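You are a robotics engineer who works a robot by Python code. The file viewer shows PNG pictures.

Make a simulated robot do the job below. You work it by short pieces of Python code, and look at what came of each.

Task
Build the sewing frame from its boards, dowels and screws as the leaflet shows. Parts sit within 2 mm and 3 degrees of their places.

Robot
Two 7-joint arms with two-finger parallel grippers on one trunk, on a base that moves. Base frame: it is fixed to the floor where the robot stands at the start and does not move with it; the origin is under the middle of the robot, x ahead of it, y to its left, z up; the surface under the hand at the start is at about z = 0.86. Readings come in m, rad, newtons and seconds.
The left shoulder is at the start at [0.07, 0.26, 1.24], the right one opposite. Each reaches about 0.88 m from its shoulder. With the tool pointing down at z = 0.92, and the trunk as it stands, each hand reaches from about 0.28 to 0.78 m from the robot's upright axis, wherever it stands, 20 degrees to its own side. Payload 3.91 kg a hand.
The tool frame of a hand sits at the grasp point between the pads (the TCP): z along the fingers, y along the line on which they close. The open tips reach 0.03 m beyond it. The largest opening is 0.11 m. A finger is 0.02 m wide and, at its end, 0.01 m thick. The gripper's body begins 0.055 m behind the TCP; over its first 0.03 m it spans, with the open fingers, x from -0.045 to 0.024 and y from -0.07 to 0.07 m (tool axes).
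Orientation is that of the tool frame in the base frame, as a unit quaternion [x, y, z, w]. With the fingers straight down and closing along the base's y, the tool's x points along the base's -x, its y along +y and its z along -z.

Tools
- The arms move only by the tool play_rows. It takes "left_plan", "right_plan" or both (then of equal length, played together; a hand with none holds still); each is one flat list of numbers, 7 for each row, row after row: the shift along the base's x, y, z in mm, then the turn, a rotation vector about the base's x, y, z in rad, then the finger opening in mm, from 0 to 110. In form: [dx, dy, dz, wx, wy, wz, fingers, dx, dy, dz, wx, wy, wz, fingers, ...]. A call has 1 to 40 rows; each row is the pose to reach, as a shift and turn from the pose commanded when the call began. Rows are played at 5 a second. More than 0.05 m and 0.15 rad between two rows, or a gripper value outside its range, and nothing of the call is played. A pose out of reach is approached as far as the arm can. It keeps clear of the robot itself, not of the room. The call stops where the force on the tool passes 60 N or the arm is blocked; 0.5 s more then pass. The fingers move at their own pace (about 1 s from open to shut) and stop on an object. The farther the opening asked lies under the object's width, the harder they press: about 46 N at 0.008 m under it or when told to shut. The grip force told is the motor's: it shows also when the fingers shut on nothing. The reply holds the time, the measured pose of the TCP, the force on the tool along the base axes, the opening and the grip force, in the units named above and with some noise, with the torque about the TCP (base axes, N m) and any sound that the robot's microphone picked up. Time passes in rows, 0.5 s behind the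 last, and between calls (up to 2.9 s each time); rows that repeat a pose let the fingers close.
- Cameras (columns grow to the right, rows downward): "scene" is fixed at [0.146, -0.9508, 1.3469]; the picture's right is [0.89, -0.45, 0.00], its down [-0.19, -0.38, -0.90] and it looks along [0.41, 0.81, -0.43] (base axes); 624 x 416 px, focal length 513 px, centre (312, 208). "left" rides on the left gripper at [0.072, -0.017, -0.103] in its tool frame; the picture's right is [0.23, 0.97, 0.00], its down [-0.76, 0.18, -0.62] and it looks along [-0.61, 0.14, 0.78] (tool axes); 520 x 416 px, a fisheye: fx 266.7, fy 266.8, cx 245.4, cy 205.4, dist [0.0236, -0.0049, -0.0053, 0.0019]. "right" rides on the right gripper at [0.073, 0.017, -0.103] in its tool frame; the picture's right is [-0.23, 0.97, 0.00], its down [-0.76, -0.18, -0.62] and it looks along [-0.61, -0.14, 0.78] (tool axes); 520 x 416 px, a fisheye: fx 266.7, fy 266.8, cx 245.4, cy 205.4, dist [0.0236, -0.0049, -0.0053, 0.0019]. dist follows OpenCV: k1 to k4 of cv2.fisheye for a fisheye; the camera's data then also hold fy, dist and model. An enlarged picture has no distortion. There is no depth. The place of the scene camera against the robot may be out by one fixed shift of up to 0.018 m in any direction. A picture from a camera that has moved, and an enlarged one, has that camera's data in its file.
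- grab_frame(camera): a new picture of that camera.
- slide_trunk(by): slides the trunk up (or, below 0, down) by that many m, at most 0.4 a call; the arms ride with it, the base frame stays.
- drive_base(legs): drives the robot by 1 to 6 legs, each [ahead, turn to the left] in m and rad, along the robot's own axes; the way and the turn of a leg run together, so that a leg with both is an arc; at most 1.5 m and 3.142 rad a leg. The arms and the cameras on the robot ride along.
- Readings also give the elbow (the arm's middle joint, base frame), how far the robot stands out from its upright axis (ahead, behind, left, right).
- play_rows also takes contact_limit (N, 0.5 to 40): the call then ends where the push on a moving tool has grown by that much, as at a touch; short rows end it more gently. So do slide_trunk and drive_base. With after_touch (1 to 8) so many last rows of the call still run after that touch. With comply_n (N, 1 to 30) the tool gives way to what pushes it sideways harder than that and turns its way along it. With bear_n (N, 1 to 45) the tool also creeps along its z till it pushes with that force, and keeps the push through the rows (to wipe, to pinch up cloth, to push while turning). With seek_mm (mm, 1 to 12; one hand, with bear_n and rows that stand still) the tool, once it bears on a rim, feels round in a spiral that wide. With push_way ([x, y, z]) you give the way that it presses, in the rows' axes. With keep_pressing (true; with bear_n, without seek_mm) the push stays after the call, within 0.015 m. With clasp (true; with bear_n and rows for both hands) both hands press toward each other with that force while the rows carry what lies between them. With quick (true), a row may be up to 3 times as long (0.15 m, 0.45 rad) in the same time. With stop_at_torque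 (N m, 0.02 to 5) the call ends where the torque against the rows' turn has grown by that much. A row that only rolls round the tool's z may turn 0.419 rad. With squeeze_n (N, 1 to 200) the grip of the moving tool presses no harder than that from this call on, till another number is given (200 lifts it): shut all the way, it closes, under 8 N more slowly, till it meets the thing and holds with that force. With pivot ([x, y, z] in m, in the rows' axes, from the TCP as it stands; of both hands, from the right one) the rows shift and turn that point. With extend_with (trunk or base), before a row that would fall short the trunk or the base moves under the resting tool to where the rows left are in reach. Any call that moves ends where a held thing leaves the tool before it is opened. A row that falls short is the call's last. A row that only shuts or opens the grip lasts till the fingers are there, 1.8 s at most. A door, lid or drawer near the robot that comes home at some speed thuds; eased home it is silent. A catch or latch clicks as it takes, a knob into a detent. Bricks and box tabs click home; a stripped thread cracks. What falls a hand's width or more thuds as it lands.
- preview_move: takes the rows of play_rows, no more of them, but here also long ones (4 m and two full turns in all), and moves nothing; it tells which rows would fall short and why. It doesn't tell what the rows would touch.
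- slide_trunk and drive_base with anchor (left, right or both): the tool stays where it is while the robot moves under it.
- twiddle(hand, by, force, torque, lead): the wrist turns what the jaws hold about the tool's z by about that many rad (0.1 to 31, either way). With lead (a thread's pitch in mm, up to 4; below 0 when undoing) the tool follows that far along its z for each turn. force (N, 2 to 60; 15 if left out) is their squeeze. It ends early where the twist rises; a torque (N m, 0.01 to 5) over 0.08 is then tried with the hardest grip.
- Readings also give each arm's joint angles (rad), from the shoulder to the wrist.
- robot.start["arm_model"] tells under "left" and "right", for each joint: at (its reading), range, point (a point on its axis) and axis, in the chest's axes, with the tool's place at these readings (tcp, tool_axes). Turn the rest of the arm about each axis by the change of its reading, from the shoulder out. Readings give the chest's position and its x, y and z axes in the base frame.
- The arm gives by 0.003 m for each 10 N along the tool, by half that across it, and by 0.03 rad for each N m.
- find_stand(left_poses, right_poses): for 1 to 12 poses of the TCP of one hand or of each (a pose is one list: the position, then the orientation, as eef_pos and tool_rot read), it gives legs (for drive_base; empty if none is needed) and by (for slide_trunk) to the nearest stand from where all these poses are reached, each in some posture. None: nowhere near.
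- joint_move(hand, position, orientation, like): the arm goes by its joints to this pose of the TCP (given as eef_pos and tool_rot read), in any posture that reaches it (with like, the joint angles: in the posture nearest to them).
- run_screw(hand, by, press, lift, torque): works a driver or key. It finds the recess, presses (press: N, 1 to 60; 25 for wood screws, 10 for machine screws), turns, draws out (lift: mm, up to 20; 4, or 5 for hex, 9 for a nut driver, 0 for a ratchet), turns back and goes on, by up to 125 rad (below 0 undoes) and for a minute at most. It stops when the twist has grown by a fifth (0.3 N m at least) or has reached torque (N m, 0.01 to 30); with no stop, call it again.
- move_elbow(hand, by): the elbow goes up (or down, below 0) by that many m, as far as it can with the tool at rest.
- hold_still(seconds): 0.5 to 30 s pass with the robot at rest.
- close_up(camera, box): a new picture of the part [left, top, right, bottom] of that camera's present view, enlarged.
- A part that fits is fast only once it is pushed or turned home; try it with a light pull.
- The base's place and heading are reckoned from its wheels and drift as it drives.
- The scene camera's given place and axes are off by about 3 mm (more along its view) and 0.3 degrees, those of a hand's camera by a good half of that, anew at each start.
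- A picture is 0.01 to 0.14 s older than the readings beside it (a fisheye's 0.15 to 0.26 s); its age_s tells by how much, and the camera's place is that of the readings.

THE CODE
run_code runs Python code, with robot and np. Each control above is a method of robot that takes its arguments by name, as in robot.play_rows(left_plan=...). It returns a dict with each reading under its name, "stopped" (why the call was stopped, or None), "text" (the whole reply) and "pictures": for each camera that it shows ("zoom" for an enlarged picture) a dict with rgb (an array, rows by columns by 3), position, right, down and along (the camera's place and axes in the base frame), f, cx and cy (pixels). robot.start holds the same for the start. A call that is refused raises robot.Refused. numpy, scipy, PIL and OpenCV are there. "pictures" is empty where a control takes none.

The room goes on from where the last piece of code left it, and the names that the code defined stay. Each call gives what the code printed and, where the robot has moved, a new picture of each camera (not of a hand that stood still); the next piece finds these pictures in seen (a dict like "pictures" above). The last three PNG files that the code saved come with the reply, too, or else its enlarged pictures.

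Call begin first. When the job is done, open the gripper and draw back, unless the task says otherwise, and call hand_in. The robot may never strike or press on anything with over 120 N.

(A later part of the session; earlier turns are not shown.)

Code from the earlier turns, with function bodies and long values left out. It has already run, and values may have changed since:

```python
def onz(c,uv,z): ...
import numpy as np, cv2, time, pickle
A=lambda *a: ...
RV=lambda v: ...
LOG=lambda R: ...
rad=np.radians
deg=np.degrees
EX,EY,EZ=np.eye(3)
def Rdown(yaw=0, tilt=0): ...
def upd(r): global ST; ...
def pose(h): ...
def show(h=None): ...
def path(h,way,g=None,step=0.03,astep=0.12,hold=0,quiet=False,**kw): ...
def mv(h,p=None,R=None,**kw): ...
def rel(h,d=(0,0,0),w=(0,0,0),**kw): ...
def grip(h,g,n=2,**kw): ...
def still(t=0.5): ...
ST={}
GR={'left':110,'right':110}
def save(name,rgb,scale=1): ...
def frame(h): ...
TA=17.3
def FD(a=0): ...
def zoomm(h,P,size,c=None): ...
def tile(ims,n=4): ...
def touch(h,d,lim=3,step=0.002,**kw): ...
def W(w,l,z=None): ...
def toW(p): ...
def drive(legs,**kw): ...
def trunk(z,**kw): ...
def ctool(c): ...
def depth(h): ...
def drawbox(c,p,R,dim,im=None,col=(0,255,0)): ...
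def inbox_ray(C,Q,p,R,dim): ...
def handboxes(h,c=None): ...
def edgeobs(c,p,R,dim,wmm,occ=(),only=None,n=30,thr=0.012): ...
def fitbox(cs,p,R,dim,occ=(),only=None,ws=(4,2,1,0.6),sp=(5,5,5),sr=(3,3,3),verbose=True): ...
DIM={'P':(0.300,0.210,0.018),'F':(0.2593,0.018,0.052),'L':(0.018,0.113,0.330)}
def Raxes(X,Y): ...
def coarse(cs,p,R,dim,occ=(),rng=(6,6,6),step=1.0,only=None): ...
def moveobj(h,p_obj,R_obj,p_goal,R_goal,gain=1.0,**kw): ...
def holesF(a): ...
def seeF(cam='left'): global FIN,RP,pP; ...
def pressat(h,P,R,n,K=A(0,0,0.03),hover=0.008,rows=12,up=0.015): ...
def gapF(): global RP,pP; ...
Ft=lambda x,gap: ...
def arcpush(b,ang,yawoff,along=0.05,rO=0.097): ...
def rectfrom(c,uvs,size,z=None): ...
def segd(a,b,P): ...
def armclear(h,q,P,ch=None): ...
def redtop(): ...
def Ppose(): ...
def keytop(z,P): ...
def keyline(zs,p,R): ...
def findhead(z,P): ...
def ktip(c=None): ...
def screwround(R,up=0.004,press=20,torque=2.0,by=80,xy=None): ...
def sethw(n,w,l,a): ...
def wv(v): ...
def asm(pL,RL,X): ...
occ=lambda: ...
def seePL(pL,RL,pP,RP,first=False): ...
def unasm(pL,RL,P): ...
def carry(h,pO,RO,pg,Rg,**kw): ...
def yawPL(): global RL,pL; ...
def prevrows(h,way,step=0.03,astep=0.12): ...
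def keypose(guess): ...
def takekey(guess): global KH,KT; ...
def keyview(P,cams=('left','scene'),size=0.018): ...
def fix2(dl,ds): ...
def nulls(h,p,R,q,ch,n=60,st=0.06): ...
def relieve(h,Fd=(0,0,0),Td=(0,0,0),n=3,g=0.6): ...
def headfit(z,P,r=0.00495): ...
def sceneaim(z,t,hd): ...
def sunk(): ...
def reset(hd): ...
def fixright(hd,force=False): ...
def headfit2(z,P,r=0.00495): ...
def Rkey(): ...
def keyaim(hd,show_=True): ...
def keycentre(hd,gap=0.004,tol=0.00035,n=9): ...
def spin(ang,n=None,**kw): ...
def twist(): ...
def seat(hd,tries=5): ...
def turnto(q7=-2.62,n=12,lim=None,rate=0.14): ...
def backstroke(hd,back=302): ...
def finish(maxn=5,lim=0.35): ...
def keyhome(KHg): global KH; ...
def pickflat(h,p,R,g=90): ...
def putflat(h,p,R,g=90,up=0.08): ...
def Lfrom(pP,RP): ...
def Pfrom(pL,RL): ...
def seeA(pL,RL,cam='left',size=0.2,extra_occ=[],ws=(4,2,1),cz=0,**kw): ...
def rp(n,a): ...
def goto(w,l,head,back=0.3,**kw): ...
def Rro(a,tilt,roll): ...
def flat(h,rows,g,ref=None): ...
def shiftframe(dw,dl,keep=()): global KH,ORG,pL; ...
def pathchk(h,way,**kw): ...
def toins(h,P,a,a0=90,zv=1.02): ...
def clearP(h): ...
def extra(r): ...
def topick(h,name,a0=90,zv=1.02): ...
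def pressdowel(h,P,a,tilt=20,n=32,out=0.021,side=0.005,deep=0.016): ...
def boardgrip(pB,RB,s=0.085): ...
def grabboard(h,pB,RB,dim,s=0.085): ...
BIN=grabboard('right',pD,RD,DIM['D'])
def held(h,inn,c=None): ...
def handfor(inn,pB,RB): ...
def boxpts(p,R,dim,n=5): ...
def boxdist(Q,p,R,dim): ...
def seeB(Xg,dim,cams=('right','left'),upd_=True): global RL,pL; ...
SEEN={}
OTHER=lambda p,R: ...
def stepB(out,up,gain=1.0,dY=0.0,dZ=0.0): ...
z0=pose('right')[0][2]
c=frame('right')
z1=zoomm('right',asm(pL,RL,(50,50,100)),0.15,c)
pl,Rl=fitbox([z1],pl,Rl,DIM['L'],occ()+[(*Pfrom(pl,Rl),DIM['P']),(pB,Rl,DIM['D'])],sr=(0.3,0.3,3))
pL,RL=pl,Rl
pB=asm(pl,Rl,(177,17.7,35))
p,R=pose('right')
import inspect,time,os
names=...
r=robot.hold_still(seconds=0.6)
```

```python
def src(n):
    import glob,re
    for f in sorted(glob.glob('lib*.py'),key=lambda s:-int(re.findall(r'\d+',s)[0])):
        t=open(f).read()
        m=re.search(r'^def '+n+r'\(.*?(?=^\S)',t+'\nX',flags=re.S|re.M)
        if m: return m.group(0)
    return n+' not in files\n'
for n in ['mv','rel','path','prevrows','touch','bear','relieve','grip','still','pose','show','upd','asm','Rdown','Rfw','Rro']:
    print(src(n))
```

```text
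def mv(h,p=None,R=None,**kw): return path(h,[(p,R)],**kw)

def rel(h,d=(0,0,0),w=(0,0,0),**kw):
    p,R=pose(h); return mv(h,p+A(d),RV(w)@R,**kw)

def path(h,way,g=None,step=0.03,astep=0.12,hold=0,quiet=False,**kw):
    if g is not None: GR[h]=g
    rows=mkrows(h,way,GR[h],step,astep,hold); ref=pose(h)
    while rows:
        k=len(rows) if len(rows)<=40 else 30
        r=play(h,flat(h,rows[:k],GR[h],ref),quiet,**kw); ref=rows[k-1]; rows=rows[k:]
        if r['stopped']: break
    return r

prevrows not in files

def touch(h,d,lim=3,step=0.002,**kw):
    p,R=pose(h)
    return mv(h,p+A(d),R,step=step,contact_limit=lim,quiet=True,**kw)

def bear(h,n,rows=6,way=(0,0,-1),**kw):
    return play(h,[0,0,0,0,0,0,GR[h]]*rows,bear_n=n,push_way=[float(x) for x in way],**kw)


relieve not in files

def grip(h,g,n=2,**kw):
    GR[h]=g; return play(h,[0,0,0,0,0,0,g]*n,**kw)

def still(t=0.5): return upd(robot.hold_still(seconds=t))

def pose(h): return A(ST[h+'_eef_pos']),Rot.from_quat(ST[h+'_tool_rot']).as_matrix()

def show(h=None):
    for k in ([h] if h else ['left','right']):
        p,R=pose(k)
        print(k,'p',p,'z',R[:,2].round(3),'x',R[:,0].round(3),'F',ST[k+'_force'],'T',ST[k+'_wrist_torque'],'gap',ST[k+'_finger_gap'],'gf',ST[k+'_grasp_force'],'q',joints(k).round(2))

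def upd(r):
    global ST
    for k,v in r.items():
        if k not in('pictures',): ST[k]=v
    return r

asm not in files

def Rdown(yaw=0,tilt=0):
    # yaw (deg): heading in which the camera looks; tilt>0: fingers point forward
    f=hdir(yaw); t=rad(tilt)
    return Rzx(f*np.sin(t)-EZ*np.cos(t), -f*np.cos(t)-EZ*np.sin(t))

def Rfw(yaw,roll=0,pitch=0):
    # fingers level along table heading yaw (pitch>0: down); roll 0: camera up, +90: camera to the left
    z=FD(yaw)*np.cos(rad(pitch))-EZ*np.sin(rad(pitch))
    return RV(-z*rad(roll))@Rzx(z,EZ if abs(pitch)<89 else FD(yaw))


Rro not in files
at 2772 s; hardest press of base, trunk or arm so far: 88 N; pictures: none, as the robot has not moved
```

```python
import dis
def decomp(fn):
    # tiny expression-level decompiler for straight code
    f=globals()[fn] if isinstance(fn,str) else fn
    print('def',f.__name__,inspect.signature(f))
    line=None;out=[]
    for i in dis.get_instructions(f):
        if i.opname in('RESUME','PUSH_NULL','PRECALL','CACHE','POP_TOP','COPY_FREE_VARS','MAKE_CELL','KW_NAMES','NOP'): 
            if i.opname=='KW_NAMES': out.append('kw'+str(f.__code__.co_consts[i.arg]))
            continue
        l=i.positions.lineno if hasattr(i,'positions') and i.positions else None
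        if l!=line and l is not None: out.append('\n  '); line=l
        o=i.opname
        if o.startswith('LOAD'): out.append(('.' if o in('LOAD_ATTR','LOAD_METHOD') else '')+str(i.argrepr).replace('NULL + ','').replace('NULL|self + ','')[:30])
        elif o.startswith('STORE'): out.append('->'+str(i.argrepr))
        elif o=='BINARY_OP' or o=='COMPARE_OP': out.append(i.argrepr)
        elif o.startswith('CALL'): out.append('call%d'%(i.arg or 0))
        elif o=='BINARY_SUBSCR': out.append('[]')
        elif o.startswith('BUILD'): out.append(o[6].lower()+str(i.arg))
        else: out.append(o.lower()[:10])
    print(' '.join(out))
for n in ['seeA','seeB','stepB','handfor','held','asm','Rro','relieve','occ']: decomp(n)
```

```text
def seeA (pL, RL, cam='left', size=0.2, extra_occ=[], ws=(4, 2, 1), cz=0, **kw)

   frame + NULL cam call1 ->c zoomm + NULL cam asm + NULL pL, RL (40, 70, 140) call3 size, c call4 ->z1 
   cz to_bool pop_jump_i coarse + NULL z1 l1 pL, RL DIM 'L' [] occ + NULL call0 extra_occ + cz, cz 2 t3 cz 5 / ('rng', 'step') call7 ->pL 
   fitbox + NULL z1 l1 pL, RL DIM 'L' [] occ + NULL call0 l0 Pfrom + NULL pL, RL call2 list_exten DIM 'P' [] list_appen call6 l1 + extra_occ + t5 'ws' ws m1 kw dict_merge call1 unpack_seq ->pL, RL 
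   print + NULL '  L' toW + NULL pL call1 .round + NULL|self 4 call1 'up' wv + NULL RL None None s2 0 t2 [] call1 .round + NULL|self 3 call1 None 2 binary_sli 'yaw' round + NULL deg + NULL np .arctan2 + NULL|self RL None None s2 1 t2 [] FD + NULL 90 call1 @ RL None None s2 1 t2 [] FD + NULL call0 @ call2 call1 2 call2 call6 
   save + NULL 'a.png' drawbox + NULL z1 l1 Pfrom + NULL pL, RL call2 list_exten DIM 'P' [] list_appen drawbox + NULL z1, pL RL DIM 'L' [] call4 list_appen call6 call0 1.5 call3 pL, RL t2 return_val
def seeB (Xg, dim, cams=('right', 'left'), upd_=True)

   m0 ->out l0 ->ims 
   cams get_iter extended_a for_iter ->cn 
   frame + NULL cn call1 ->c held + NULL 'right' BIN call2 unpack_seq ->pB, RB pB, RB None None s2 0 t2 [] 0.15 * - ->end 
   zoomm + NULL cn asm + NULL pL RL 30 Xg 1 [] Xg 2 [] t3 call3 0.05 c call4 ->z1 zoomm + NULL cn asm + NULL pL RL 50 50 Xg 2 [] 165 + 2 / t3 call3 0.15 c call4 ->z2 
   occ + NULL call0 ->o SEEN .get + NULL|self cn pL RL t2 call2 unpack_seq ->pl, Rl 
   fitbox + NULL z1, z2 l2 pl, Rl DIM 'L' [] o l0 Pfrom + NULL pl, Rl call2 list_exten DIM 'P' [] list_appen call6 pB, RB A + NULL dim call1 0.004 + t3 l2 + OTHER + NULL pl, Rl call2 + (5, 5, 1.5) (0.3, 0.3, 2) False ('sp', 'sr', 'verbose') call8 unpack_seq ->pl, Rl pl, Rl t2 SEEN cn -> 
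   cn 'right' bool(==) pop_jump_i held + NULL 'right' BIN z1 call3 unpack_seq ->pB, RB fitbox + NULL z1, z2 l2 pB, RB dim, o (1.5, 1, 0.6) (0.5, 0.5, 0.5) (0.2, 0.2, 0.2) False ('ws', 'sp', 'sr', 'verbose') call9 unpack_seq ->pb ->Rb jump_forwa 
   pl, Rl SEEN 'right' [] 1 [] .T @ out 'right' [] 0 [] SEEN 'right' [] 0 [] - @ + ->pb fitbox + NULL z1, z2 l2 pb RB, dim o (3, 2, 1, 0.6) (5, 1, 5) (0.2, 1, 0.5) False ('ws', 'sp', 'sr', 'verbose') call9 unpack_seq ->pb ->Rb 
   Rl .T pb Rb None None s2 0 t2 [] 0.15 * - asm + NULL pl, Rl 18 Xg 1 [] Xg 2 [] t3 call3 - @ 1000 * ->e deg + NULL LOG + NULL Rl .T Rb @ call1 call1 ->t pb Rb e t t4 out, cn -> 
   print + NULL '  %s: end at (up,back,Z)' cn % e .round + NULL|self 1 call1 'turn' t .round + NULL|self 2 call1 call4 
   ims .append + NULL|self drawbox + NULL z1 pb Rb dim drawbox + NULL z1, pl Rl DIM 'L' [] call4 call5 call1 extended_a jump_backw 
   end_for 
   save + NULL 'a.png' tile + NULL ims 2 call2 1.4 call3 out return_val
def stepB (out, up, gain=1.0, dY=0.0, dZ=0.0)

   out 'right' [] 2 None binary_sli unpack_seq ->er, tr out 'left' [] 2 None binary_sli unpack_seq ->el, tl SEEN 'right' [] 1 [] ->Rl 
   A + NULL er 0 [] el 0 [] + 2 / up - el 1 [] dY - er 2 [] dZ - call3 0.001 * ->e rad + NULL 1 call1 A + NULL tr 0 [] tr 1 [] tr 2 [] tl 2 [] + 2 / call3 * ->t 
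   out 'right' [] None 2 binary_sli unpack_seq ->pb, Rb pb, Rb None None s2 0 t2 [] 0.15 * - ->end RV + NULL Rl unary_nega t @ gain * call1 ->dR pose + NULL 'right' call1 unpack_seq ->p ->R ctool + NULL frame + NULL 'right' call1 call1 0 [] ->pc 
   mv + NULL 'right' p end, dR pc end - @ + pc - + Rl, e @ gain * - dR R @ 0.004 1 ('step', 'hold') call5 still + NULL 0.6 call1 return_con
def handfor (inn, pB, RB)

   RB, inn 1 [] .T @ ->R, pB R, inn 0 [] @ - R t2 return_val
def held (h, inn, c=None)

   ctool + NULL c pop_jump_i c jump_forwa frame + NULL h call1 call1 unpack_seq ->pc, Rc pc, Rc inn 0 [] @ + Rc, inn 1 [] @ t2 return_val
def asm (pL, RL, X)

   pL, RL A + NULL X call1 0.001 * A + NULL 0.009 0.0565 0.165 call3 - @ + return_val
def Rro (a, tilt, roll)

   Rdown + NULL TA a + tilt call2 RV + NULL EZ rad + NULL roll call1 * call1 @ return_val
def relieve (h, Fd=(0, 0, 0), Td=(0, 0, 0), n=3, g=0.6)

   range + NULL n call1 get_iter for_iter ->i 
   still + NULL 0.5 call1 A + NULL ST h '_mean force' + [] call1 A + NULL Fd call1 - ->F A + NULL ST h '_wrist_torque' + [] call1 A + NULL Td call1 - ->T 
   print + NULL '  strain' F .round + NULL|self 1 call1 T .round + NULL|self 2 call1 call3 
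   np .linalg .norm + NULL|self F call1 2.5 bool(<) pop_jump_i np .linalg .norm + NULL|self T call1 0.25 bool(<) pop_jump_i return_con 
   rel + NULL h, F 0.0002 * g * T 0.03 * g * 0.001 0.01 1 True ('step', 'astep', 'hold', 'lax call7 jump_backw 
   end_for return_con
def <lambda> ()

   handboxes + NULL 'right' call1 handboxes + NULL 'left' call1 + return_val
at 2772 s; hardest press of base, trunk or arm so far: 88 N; pictures: none, as the robot has not moved
```

```python
show()
cr=frame('right'); cl=frame('left')
pD=asm(pL,RL,(177,17.7,35))
def drawall(c,pL,RL,extra=[]):
    im=drawbox(c,pL,RL,DIM['L']); im=drawbox(c,*Pfrom(pL,RL),DIM['P'],im)
    for p,R,d in extra: im=drawbox(c,p,R,d,im,(255,0,0))
    return im
print(DIM, BIN)
save('a.png',tile([drawall(cr,pL,RL,[(pD,RL,DIM['D'])]),drawall(cl,pL,RL,[(pD,RL,DIM['D'])])],2),1.5)
print(toW(pL),wv(RL[:,0]),wv(RL[:,1]),wv(RL[:,2]))
```

```text
left p [ 0.4191 -0.0753  1.3726] z [ 0.112 -0.563 -0.818] x [-0.159  0.803 -0.575] F [0.0, -0.3, -1.2] T [0.01, 0.0, -0.02] gap 0.0205 gf 0.1 q [ 2.14  0.73 -1.64  2.17 -0.98  0.3   2.07]
right p [ 0.5124 -0.3827  0.9801] z [ 0.641  0.189 -0.744] x [-0.712 -0.216 -0.668] F [1.6, -2.0, 0.1] T [0.02, 0.02, 0.0] gap 0.0877 gf 1.3 q [ 1.17  0.61 -1.74  1.62 -0.39 -0.57  1.68]
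{'P': (0.3, 0.21, 0.018), 'F': (0.2593, 0.018, 0.052), 'L': (0.018, 0.113, 0.33), 'C': (0.3, 0.018, 0.07), 'D': (0.3, 0.018, 0.07)} (array([-0.0487, -0.0014, -0.0248]), array([[-0.6458, -0.7635, -0.0001],
       [ 0.    , -0.0002,  1.    ],
       [-0.7635,  0.6458,  0.0002]]))
[ 0.4259 -0.4092  0.8668] [-0.0013  0.0055  1.    ] [0.9995 0.0325 0.0012] [-0.0325  0.9995 -0.0055]
at 2772 s; hardest press of base, trunk or arm so far: 88 N; pictures: a.png
```

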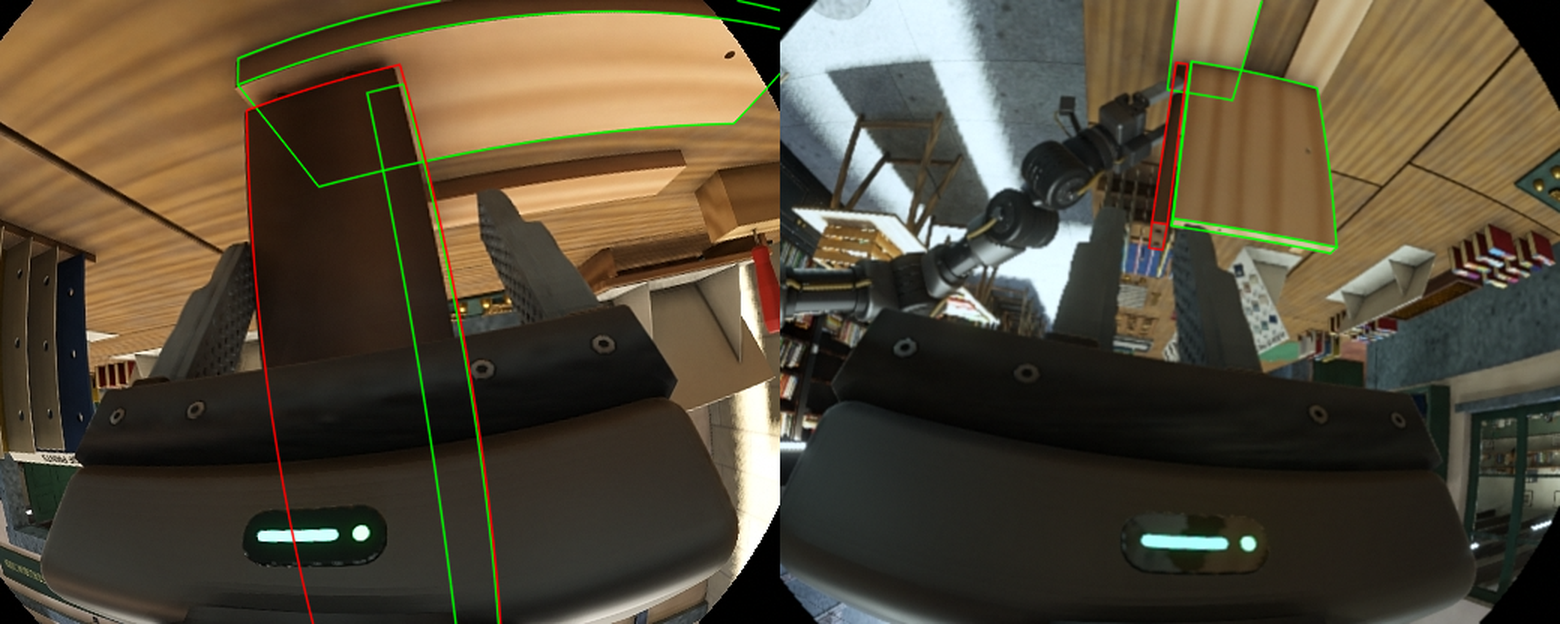

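```python
pt,Rt=handfor(BIN,pD,RL)
p,R=pose('right'); pc,Rc=ctool(cr)
print('cam-tool diff',(pc-p)*1000, deg(LOG(Rc@R.T)))
print('move',wv(pt-pc)*1000,deg(LOG(Rt@Rc.T)))
grip('right',100,3,quiet=True)
mv('right',p+(pt-pc),Rt@Rc.T@R,step=0.003,astep=0.02,hold=1,contact_limit=6)
still(0.6)
cr=frame('right')
z1=zoomm('right',asm(pL,RL,(60,17.7,35)),0.12,cr)
o=occ()
pl,Rl=fitbox([z1],pL,RL,DIM['L'],o+[(pD,RL,A(DIM['D'])+0.004),(*Pfrom(pL,RL),DIM['P'])],sp=(5,5,1.5),sr=(0.3,0.3,2))
pD2=asm(pl,Rl,(177,17.7,35))
pb,Rb=fitbox([z1],pD2,Rl,DIM['D'],o,ws=(3,2,1,0.6),sp=(2,2,2),sr=(0.5,0.5,1))
print(unasm(pl,Rl,pb),deg(LOG(Rl.T@Rb)))
pc,Rc=ctool(cr); print('D in tool',Rc.T@(pb-pc),(Rc.T@Rb).round(3))
save('a.png',drawall(z1,pl,Rl,[(pb,Rb,DIM['D'])]),1.5)
```

```text
cam-tool diff [-0.8244  0.867  -0.1797] [ 0.0302 -0.0801  0.187 ]
move [-3.7232 -6.4573  5.1104] [-0.6194  1.5738  2.5617]
  fit shift [ 2.1 -2.9 -1.9] turn [0.23 0.1  0.44] 0-1-1:6/8 1-1+1:4/4 2-1-1:53/53 2+1-1:51/51 2+1+1:48/48
  fit shift [ 0.5  0.2 -0.8] turn [0.02 0.05 0.  ] 0-1-1:34/34 0-1+1:34/34 2-1-1:15/23
[176.2146  18.2015  35.1808] [0.005  0.0231 0.0469]
D in tool [-0.0498 -0.0043 -0.0212] [[-0.646 -0.763  0.008]
 [-0.001  0.011  1.   ]
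 [-0.763  0.646 -0.008]]
at 2775 s; hardest press of base, trunk or arm so far: 88 N; pictures: scene, right, a.png
```

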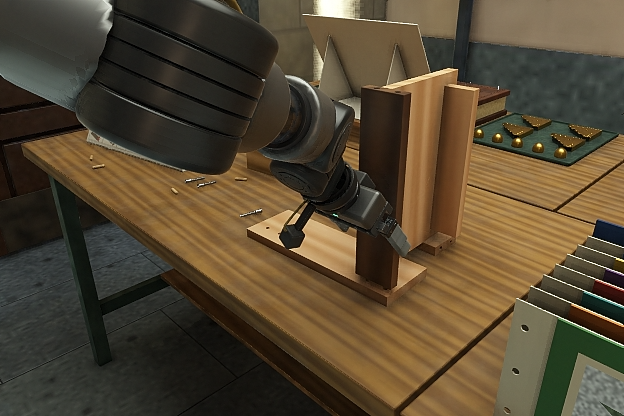

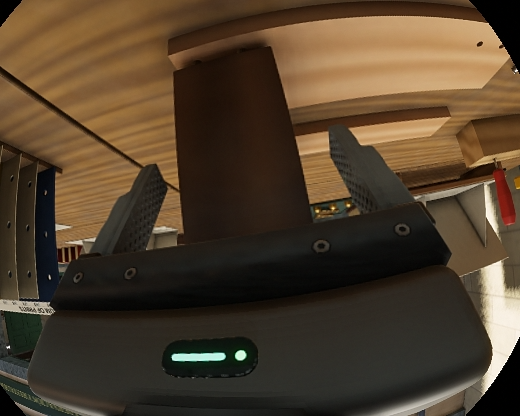

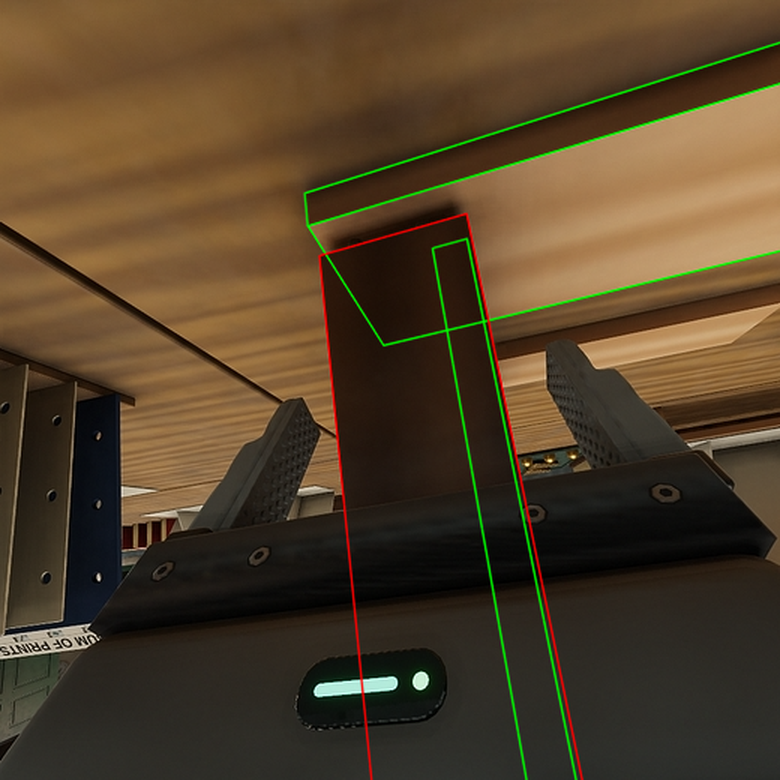

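```python
pL,RL=pl,Rl
p,R=pose('right')
mv('right',p-0.0029*R[:,1],RV(R@LOG((Rc.T@Rb)@BIN[1].T))@R,step=0.003,hold=1,quiet=True)
still(0.6)
top=asm(pL,RL,(326.2,17.7,33))
print('top',toW(top))
for a,t in [(-90,35),(-90,25),(-80,30),(-90,15)]:
    Rl_=Rdown(TA+a,t); tipc=Rl_@A([0.01,0,0.03])
    pp=top-tipc
    print(a,t,toW(pp))
    print(prevrows('left',[(pp+0.04*EZ,Rl_),(pp-0.03*EZ,Rl_)]))
```

```text
top [ 0.3947 -0.545   1.1823]
-90 35 [ 0.3947 -0.536   1.2126]
every row is in reach
-90 25 [ 0.3947 -0.5414  1.2137]
every row is in reach
-80 30 [ 0.3936 -0.5388  1.2132]
every row is in reach
-90 15 [ 0.3947 -0.5469  1.2138]
left hand would fall short: row 12, 13, 14, 15 (row 12: joint 2 at its end (1 is at the shoulder); short by 0.027 m and 0.035 rad; no clear posture reaches the last pose from here; it does with the base 0.1 m ahead and 0.0 to the left; it does with the tool turned by [-0.122, -0.227, 0.052] rad about the base axes; with extend_with the robot looks for a place from which the rows are in reach)
at 2776 s; hardest press of base, trunk or arm so far: 88 N; pictures: scene
```

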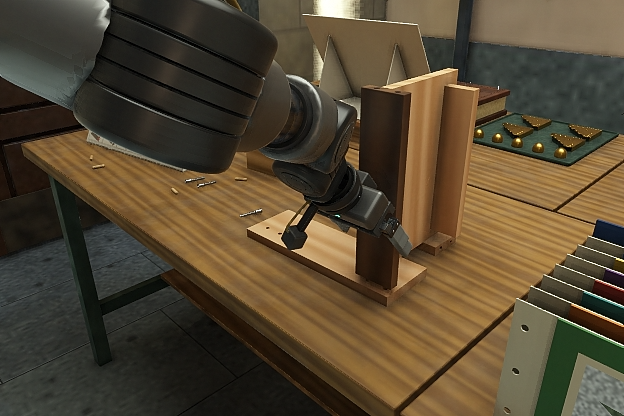

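```python
RLH=Rdown(TA-90,30); tipc=RLH@A([0.01,0,0.03]); pp=top-tipc
grip('left',0,2,quiet=True)
r=path('left',[(pp+A([0,0,0.10])+FD(90)*0.1,RLH),(pp+0.03*EZ,RLH)],contact_limit=None) if False else path('left',[(pp+A([0,0,0.10])+FD(90)*0.1,RLH),(pp+0.03*EZ,RLH)],step=0.02,hold=1)
still(0.6)
cl=frame('left')
z1=zoomm('left',top,0.08,cl)
pD=asm(pL,RL,(176.2,17.7,35))
save('a.png',drawall(z1,pL,RL,[(pD,RL,DIM['D'])]),1.5)
```

```text
at 2782 s; hardest press of base, trunk or arm so far: 88 N; pictures: scene, left, a.png
```

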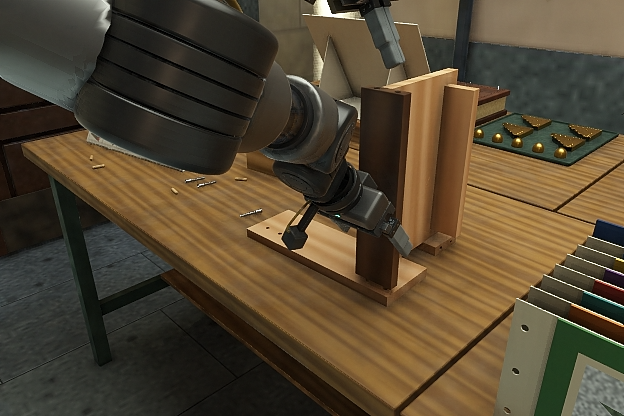

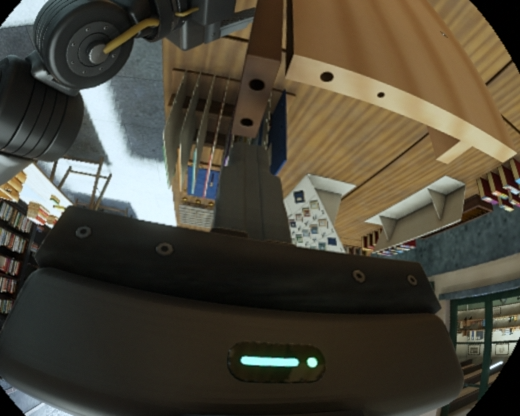

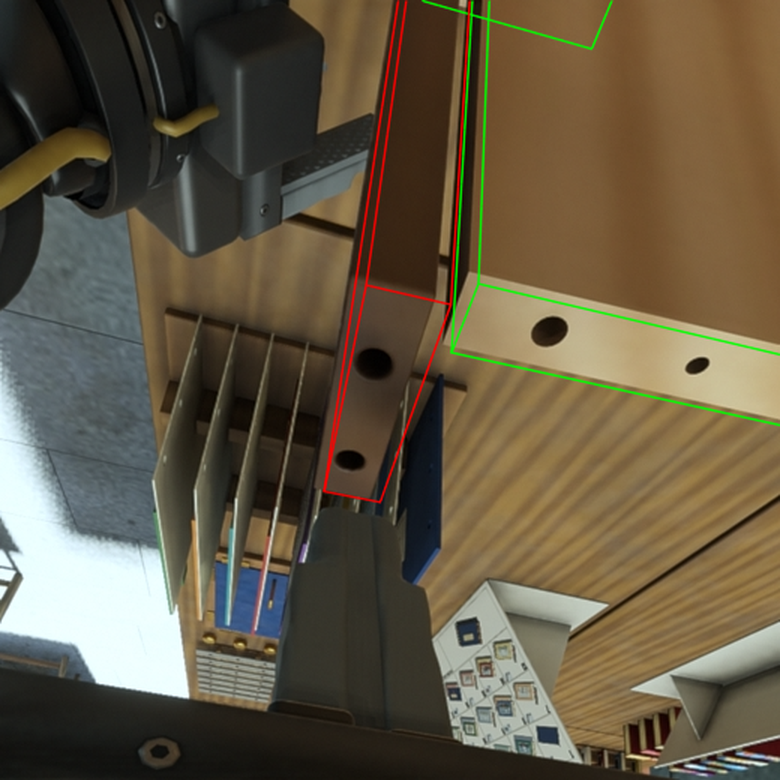

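```python
h1=onz(z1,(373/1.5,363/1.5),top[2]); h2=onz(z1,(349/1.5,459/1.5),top[2])
print(toW(h1),toW(h2),np.linalg.norm(h1-h2))
top2=(h1+h2)/2; print(wv(top2-top)*1000)
pc,Rc=ctool(cl); p,R=pose('left')
tip=pc+Rc@A([0.01,0,0.03]); d=top2-tip; print('d',wv(d)*1000)
mv('left',p+A([d[0],d[1],d[2]+0.010]),R,step=0.004,hold=1,quiet=True)
grip('right',76,3,quiet=True)
r=grip('right',0,3,squeeze_n=200)
still(0.6); show()
```

```text
[ 0.3901 -0.5267  1.1823] [ 0.3914 -0.5611  1.1823] 0.03448076975158339
[-3.8957  1.1397  0.    ]
d [ -2.8567   0.1467 -30.9769]
left p [ 0.5308 -0.3824  1.2214] z [ 0.153 -0.474 -0.867] x [-0.26   0.827 -0.498] F [0.5, 0.3, 0.6] T [-0.03, 0.03, 0.0] gap 0.0 gf 31.7 q [ 1.8  -0.21 -1.87  0.99 -0.86  0.26  1.87]
right p [ 0.5093 -0.3916  0.9856] z [ 0.604  0.22  -0.766] x [-0.719 -0.264 -0.643] F [-2.3, -1.3, -0.4] T [-0.04, 0.03, 0.01] gap 0.0693 gf 45.9 q [ 1.2   0.63 -1.74  1.61 -0.45 -0.49  1.66]
at 2786 s; hardest press of base, trunk or arm so far: 88 N; pictures: scene, right, left
```

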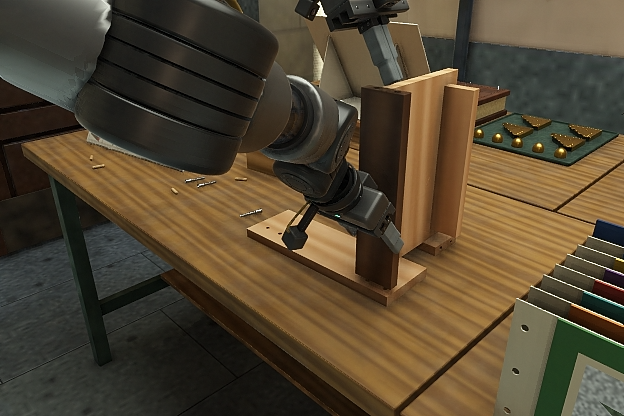

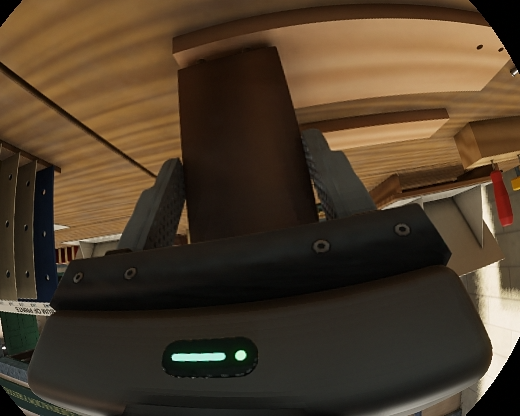

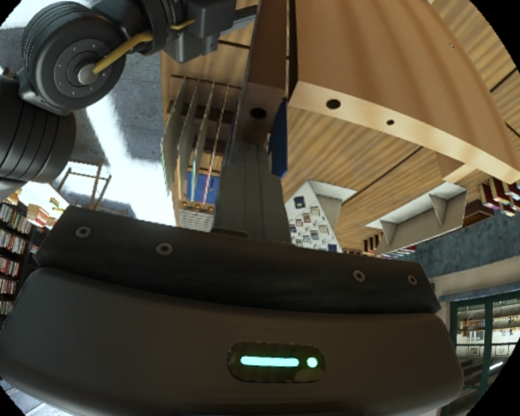

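```python
r=touch('left',(0,0,-0.02),3); print(r['stopped'],pose('left')[0])
def two(dl,dr,n=3,hold=2,wl=(0,0,0),wr=(0,0,0),**kw):
    L_=[];R_=[]
    for i in range(n+hold):
        f=min(1,(i+1)/n)
        L_+=[float(x) for x in list(A(dl)*1000*f)+list(A(wl)*f)]+[GR['left']]
        R_+=[float(x) for x in list(A(dr)*1000*f)+list(A(wr)*f)]+[GR['right']]
    return upd(robot.play_rows(left_plan=L_,right_plan=R_,**kw))
def st2():
    for h in('left','right'):
        print('  ',h[0],toW(pose(h)[0]).round(4),'F',wv(A(ST.get(h+'_mean force',ST[h+'_force']))).round(1),'T',wv(A(ST[h+'_wrist_torque'])).round(2),end='')
    print()
still(0.5); st2()
def press2(fl,fr,n=4,maxd=0.004):
    for i in range(n):
        d={}
        for h,f in(('left',fl),('right',fr)):
            F=A(ST[h+'_mean force'])
            d[h]=A([np.clip(F[0]*0.00012,-0.002,0.002),np.clip(F[1]*0.00012,-0.002,0.002),np.clip((F[2]-f)*0.00025,-maxd,maxd)])
        r=two(d['left'],d['right'],3,3)
        st2()
        if r['stopped']: print(r['stopped']); break
press2(20,20,3)
print(r['text'][-200:])
```

```text
stopped in row 5 (left hand): the force on the tool changed by as much as was asked; the commanded pose now lies on the row's line, as far along as the tool got [ 0.5321 -0.3828  1.2153]
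   l [ 0.3928 -0.5398  1.2153] F [-0.1  0.3  0.7] T [-0.01 -0.03  0.02]   r [ 0.3685 -0.5411  0.9856] F [-0.8  0.4 -0. ] T [ 0.01 -0.01 -0.01]
   l [ 0.3912 -0.5388  1.2163] F [-0.6 -0.7  6.2] T [-0.07  0.   -0.01]   r [ 0.3683 -0.541   0.9855] F [ 1.2 -1.9  5.4] T [0.03 0.06 0.05]
   l [ 0.3905 -0.538   1.2164] F [ 0.5 -0.7 10.7] T [-0.09 -0.   -0.03]   r [ 0.3684 -0.542   0.9839] F [-1.1 -2.  12.8] T [-0.01  0.14  0.08]
   l [ 0.3901 -0.5374  1.2163] F [ 2.1 -1.1 15.4] T [-0.16 -0.08  0.02]   r [ 0.3684 -0.5419  0.9838] F [-3.4 -2.7 16. ] T [-0.08  0.1   0.11]
 N
stops so far: 4, the hardest at 92 N
stopped in row 5 (left hand): the force on the tool changed by as much as was asked; the commanded pose now lies on the row's line, as far along as the tool got
at 2792 s; hardest press of base, trunk or arm so far: 88 N; pictures: scene, left
```

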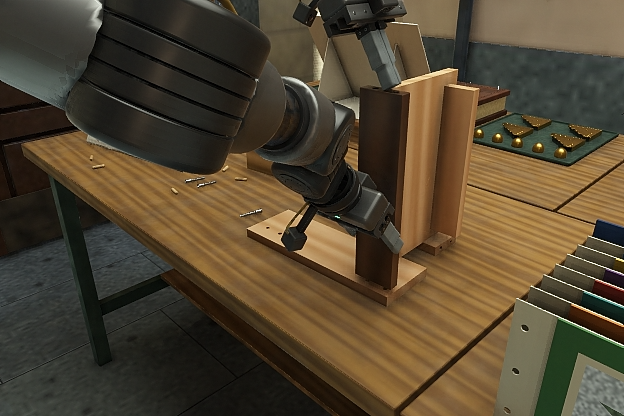

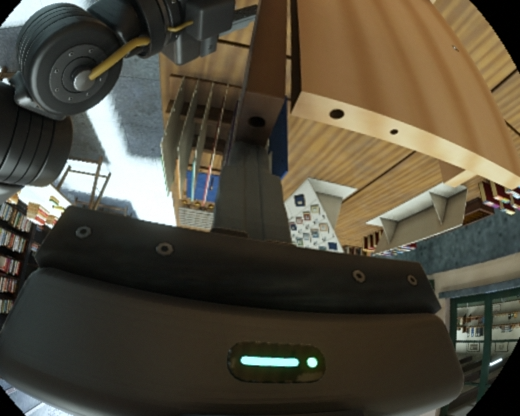

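```python
def press2(fl,fr,n=4,maxd=0.004,ffl=(0.25,-0.15),ffr=(-0.2,-0.1)):
    for i in range(n):
        d={}
        for h,f,ff in(('left',fl,ffl),('right',fr,ffr)):
            F=A(ST[h+'_mean force']); dz=np.clip((F[2]-f)*0.0003,-maxd,maxd)
            d[h]=A([np.clip(F[0]*0.00015,-0.002,0.002),np.clip(F[1]*0.00015,-0.002,0.002),dz])-dz*(FD(0)*ff[0]+FD(90)*ff[1])*0.6
        r=two(d['left'],d['right'],3,3)
        st2()
        if r['stopped']: print(r['stopped']); break
press2(35,33,4,0.003)
cr=frame('right'); save('a.png',zoomm('right',asm(pL,RL,(22,8,35)),0.05,cr)['rgb'],1)
```

```text
l [ 0.3917 -0.5368  1.2162] F [ 0.4 -0.7 20. ] T [-0.18 -0.01 -0.01]   r [ 0.3691 -0.5425  0.9848] F [-0.4 -3.7 18.2] T [0.02 0.   0.06]
   l [ 0.3915 -0.5369  1.214 ] F [ 0.6 -1.7 22.5] T [-0.24 -0.01  0.01]   r [ 0.3684 -0.5412  0.9817] F [ 1.4 -1.2 20.4] T [-0.01 -0.06  0.09]
   l [ 0.3912 -0.5385  1.2139] F [ 0.5 -1.1 25.1] T [-0.2  -0.05  0.02]   r [ 0.3685 -0.5433  0.98  ] F [ 0.2 -0.7 22.6] T [ 0.02 -0.07  0.07]
   l [ 0.3926 -0.5393  1.2127] F [-1.8 -0.6 28.7] T [-0.16  0.09 -0.05]   r [ 0.3694 -0.5423  0.9806] F [ 3.1 -1.4 24. ] T [ 0.13 -0.2   0.13]
at 2798 s; hardest press of base, trunk or arm so far: 88 N; pictures: scene, right, left, a.png
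```

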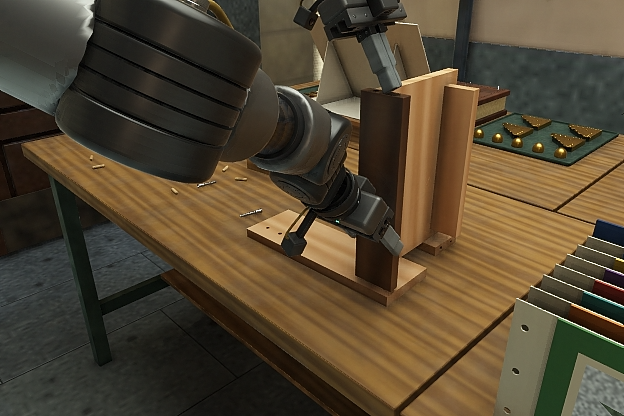

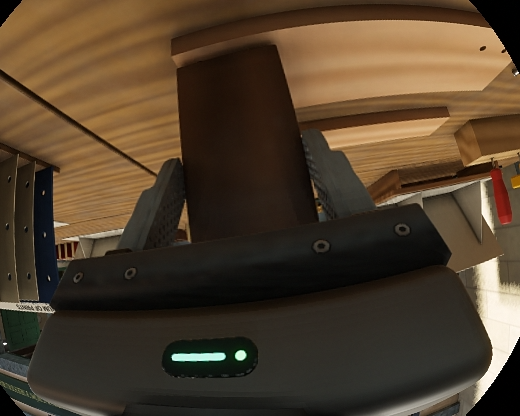

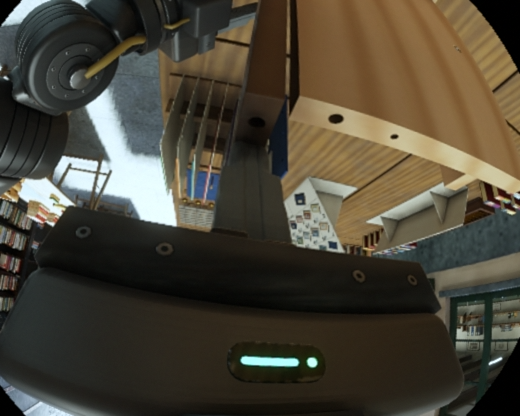

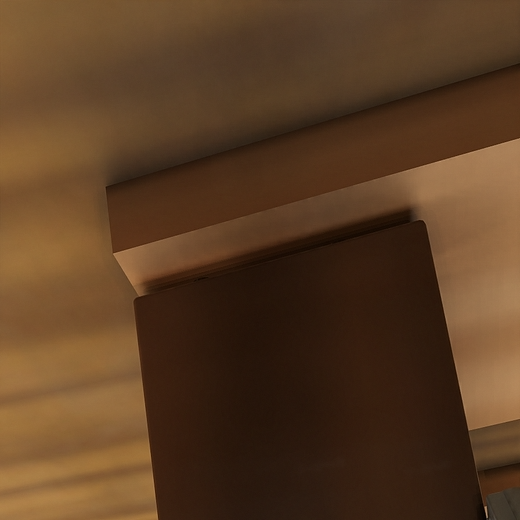

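```python
press2(46,42,6,0.003)
cr=frame('right'); cl=frame('left'); save('a.png',tile([zoomm('right',asm(pL,RL,(22,8,35)),0.05,cr)['rgb'],zoomm('left',asm(pL,RL,(318,25,65)),0.03,cl)['rgb']],2),1)
```

```text
l [ 0.3911 -0.5391  1.2115] F [ 0.1 -1.1 30.9] T [-0.23 -0.02  0.  ]   r [ 0.3683 -0.5425  0.9781] F [ 0.1 -2.2 27.8] T [ 0.05 -0.26  0.11]
   l [ 0.3909 -0.5374  1.21  ] F [-1.2 -0.1 33.2] T [-0.23  0.03 -0.02]   r [ 0.3689 -0.5428  0.9775] F [ 2.8 -2.9 30.4] T [ 0.11 -0.34  0.13]
   l [ 0.3908 -0.5387  1.2084] F [-0.1 -0.8 37. ] T [-0.27  0.   -0.02]   r [ 0.3688 -0.5418  0.9745] F [ 1.6 -1.2 32.4] T [ 0.1  -0.4   0.08]
   l [ 0.3913 -0.539   1.2076] F [ 0.5 -0.5 39. ] T [-0.29 -0.   -0.02]   r [ 0.3689 -0.5429  0.9742] F [ 1.4 -1.6 34.9] T [ 0.13 -0.49  0.1 ]
   l [ 0.3915 -0.539   1.2075] F [-0.3  0.5 43. ] T [-0.31  0.    0.02]   r [ 0.3689 -0.543   0.9738] F [ 2.3 -1.4 38. ] T [ 0.14 -0.55  0.06]
   l [ 0.3913 -0.539   1.2074] F [ 0.8 -0.3 44.2] T [-0.35 -0.01  0.01]   r [ 0.3689 -0.543   0.9737] F [-0.9 -1.1 39.8] T [ 0.11 -0.57 -0.01]
at 2805 s; hardest press of base, trunk or arm so far: 88 N; pictures: scene, right, left, a.png
```

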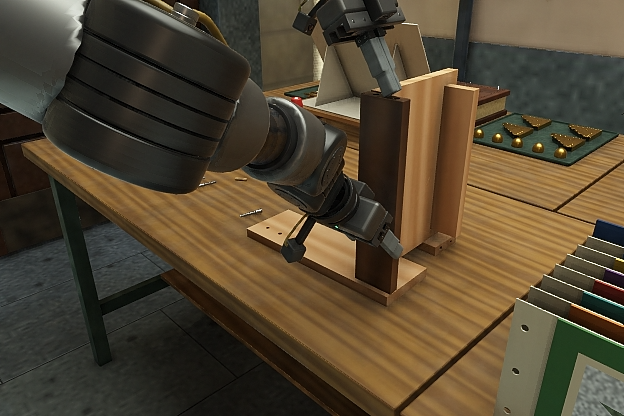

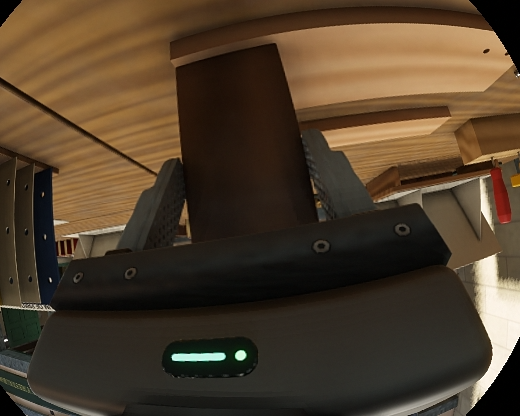

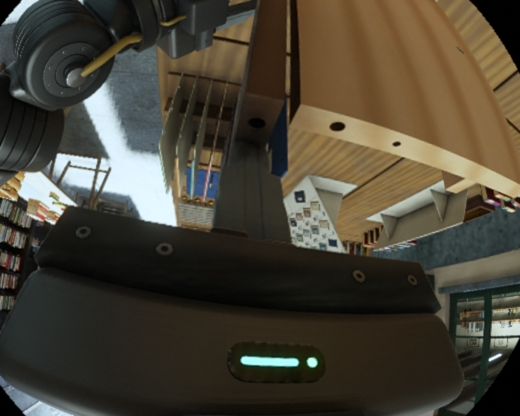

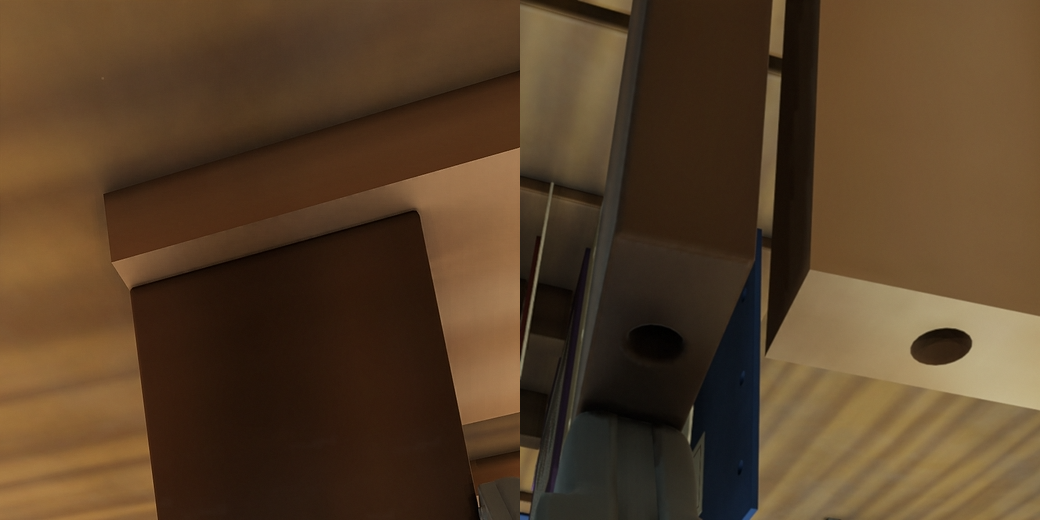

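```python
press2(0,0,6,0.006)
mv('left',pose('left')[0]+A([0,0,0.03]),None,step=0.01,quiet=True)
grip('right',100,3,quiet=True)
p,R=pose('right')
mv('right',p-FD(0)*0.06+A([0,0,0.02]),R,step=0.01,hold=1,quiet=True)
still(0.6)
cr=frame('right'); cl=frame('left'); save('a.png',tile([zoomm('right',asm(pL,RL,(22,8,35)),0.05,cr)['rgb'],zoomm('left',asm(pL,RL,(318,25,55)),0.04,cl)['rgb']],2),1)
```

```text
l [ 0.3926 -0.5378  1.2078] F [-0.1 -0.6 32.8] T [-0.27 -0.02  0.  ]   r [ 0.3691 -0.5431  0.9738] F [-0.9  1.3 27.9] T [ 0.11 -0.83  0.  ]
   l [ 0.3927 -0.538   1.2079] F [ 0.5 -1.  24.1] T [-0.22 -0.06  0.02]   r [ 0.3692 -0.543   0.9739] F [-1.   3.3 21. ] T [ 0.04 -0.82 -0.03]
   l [ 0.3928 -0.5383  1.208 ] F [ 0.9 -0.3 14.5] T [-0.11 -0.04  0.02]   r [ 0.3694 -0.543   0.9741] F [-1.4  3.6 12.2] T [ 0.04 -0.63 -0.1 ]
   l [ 0.3925 -0.5389  1.2084] F [-0.7  0.8  8.8] T [-0.03 -0.    0.03]   r [ 0.3688 -0.5426  0.9731] F [0.  1.6 6.3] T [ 0.05 -0.6  -0.11]
   l [ 0.3924 -0.539   1.2085] F [0.2 1.  4.2] T [-0.01  0.   -0.02]   r [ 0.3689 -0.5427  0.9732] F [-2.3  1.9  4.7] T [-0.02 -0.55 -0.11]
   l [ 0.3922 -0.5389  1.2085] F [ 0.8 -0.6  2.8] T [-0.04  0.01 -0.01]   r [ 0.3689 -0.5427  0.9733] F [-1.3  2.4  2.1] T [ 0.   -0.49 -0.08]
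at 2819 s; hardest press of base, trunk or arm so far: 88 N; pictures: scene, right, left, a.png
```

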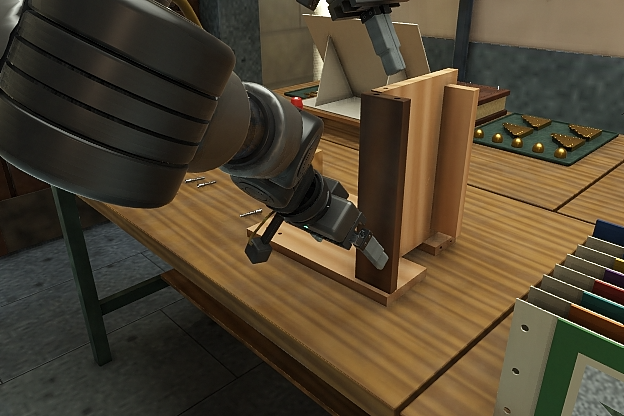

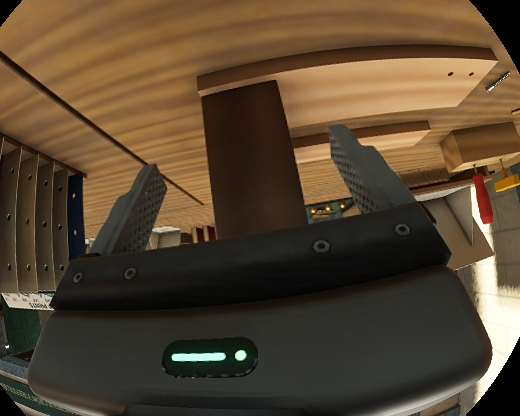

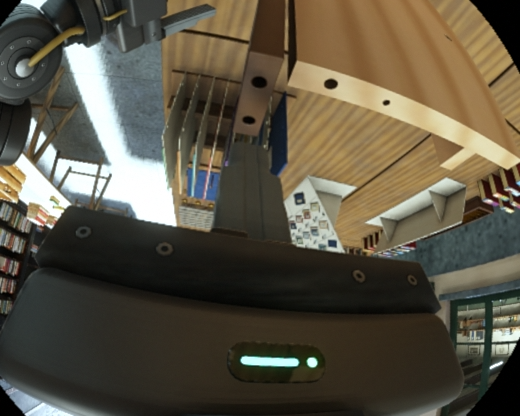

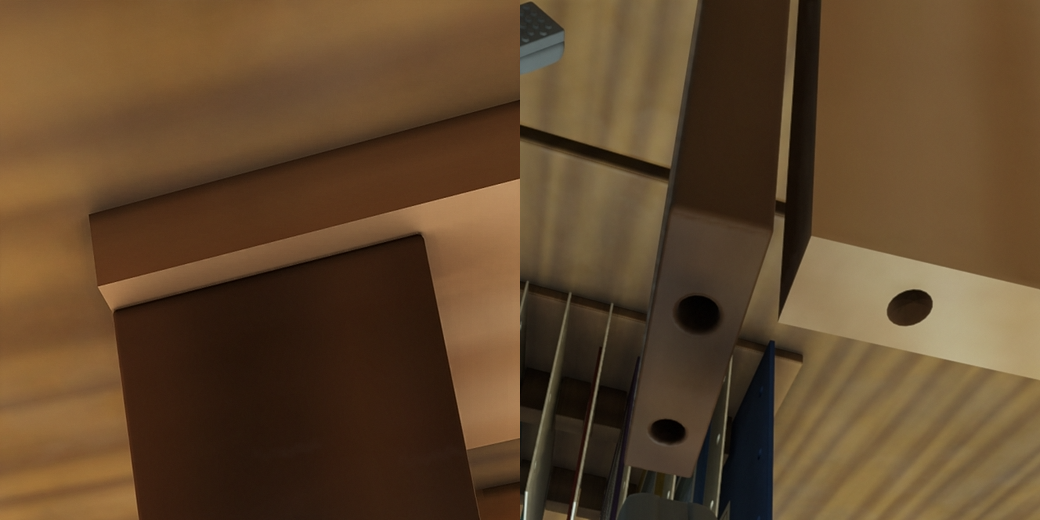

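```python
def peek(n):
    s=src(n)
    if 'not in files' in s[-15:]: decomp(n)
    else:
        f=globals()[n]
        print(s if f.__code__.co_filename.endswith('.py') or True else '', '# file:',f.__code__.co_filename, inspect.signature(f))
for n in ['hoverpick','slantpick','toins','topick','sethw']: peek(n)
```

```text
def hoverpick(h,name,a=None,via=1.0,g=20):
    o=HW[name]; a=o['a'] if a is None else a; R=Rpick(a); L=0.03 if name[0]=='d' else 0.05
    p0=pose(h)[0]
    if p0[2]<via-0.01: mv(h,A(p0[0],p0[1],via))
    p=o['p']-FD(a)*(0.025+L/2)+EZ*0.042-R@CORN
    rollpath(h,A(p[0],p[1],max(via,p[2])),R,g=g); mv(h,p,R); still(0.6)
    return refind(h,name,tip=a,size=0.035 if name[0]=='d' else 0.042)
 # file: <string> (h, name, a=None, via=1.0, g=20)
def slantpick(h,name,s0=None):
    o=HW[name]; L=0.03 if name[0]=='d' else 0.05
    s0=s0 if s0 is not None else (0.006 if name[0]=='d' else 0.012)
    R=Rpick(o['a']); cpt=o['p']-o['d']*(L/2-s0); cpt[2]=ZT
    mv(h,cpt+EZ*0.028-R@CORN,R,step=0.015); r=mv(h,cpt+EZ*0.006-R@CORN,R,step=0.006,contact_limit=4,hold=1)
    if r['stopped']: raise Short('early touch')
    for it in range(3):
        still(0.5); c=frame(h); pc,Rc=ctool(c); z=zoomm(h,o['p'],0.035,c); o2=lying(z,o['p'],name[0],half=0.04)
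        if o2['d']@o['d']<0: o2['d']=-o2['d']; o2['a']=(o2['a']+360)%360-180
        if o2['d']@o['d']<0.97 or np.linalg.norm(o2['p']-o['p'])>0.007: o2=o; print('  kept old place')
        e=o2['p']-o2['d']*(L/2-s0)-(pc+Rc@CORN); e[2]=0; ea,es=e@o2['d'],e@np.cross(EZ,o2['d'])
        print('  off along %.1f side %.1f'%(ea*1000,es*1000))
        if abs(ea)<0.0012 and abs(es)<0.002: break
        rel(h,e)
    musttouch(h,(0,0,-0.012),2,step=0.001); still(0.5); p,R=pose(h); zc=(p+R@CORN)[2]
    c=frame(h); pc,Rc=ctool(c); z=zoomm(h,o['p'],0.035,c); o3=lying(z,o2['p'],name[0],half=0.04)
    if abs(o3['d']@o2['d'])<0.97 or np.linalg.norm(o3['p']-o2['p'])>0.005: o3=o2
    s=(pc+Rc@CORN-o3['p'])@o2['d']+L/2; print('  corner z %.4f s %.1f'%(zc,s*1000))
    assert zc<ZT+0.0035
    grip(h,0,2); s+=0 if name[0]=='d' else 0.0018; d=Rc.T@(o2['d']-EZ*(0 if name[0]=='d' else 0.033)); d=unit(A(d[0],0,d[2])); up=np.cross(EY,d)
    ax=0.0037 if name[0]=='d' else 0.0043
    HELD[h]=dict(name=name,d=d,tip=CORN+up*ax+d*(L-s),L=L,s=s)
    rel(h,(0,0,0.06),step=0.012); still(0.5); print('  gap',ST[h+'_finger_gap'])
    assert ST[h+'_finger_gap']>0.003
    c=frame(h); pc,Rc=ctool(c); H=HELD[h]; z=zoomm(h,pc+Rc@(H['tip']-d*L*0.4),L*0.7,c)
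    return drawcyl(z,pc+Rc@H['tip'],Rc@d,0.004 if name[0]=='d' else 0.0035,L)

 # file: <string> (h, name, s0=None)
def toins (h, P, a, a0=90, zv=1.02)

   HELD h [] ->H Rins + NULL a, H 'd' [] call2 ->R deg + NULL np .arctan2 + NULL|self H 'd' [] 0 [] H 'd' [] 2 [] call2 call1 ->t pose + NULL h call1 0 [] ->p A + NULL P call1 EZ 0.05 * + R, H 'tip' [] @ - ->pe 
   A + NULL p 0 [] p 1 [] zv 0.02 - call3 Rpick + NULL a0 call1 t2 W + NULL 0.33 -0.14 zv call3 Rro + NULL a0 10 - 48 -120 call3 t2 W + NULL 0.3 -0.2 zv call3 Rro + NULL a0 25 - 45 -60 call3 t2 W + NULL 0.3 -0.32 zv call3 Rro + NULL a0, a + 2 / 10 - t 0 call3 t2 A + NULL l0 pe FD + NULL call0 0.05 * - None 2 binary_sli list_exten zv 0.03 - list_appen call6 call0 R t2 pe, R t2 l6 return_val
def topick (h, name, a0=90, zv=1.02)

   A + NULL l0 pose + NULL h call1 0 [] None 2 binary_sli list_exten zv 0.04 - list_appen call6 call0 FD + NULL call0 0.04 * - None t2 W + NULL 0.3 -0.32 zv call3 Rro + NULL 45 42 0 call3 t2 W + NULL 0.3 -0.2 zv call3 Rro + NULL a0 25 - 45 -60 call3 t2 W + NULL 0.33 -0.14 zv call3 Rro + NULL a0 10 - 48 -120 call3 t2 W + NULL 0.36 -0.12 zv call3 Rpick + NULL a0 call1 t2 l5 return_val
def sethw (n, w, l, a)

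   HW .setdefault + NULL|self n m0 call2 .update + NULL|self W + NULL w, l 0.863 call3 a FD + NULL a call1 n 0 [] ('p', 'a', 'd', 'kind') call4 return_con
at 2819 s; hardest press of base, trunk or arm so far: 88 N; pictures: none, as the robot has not moved
```

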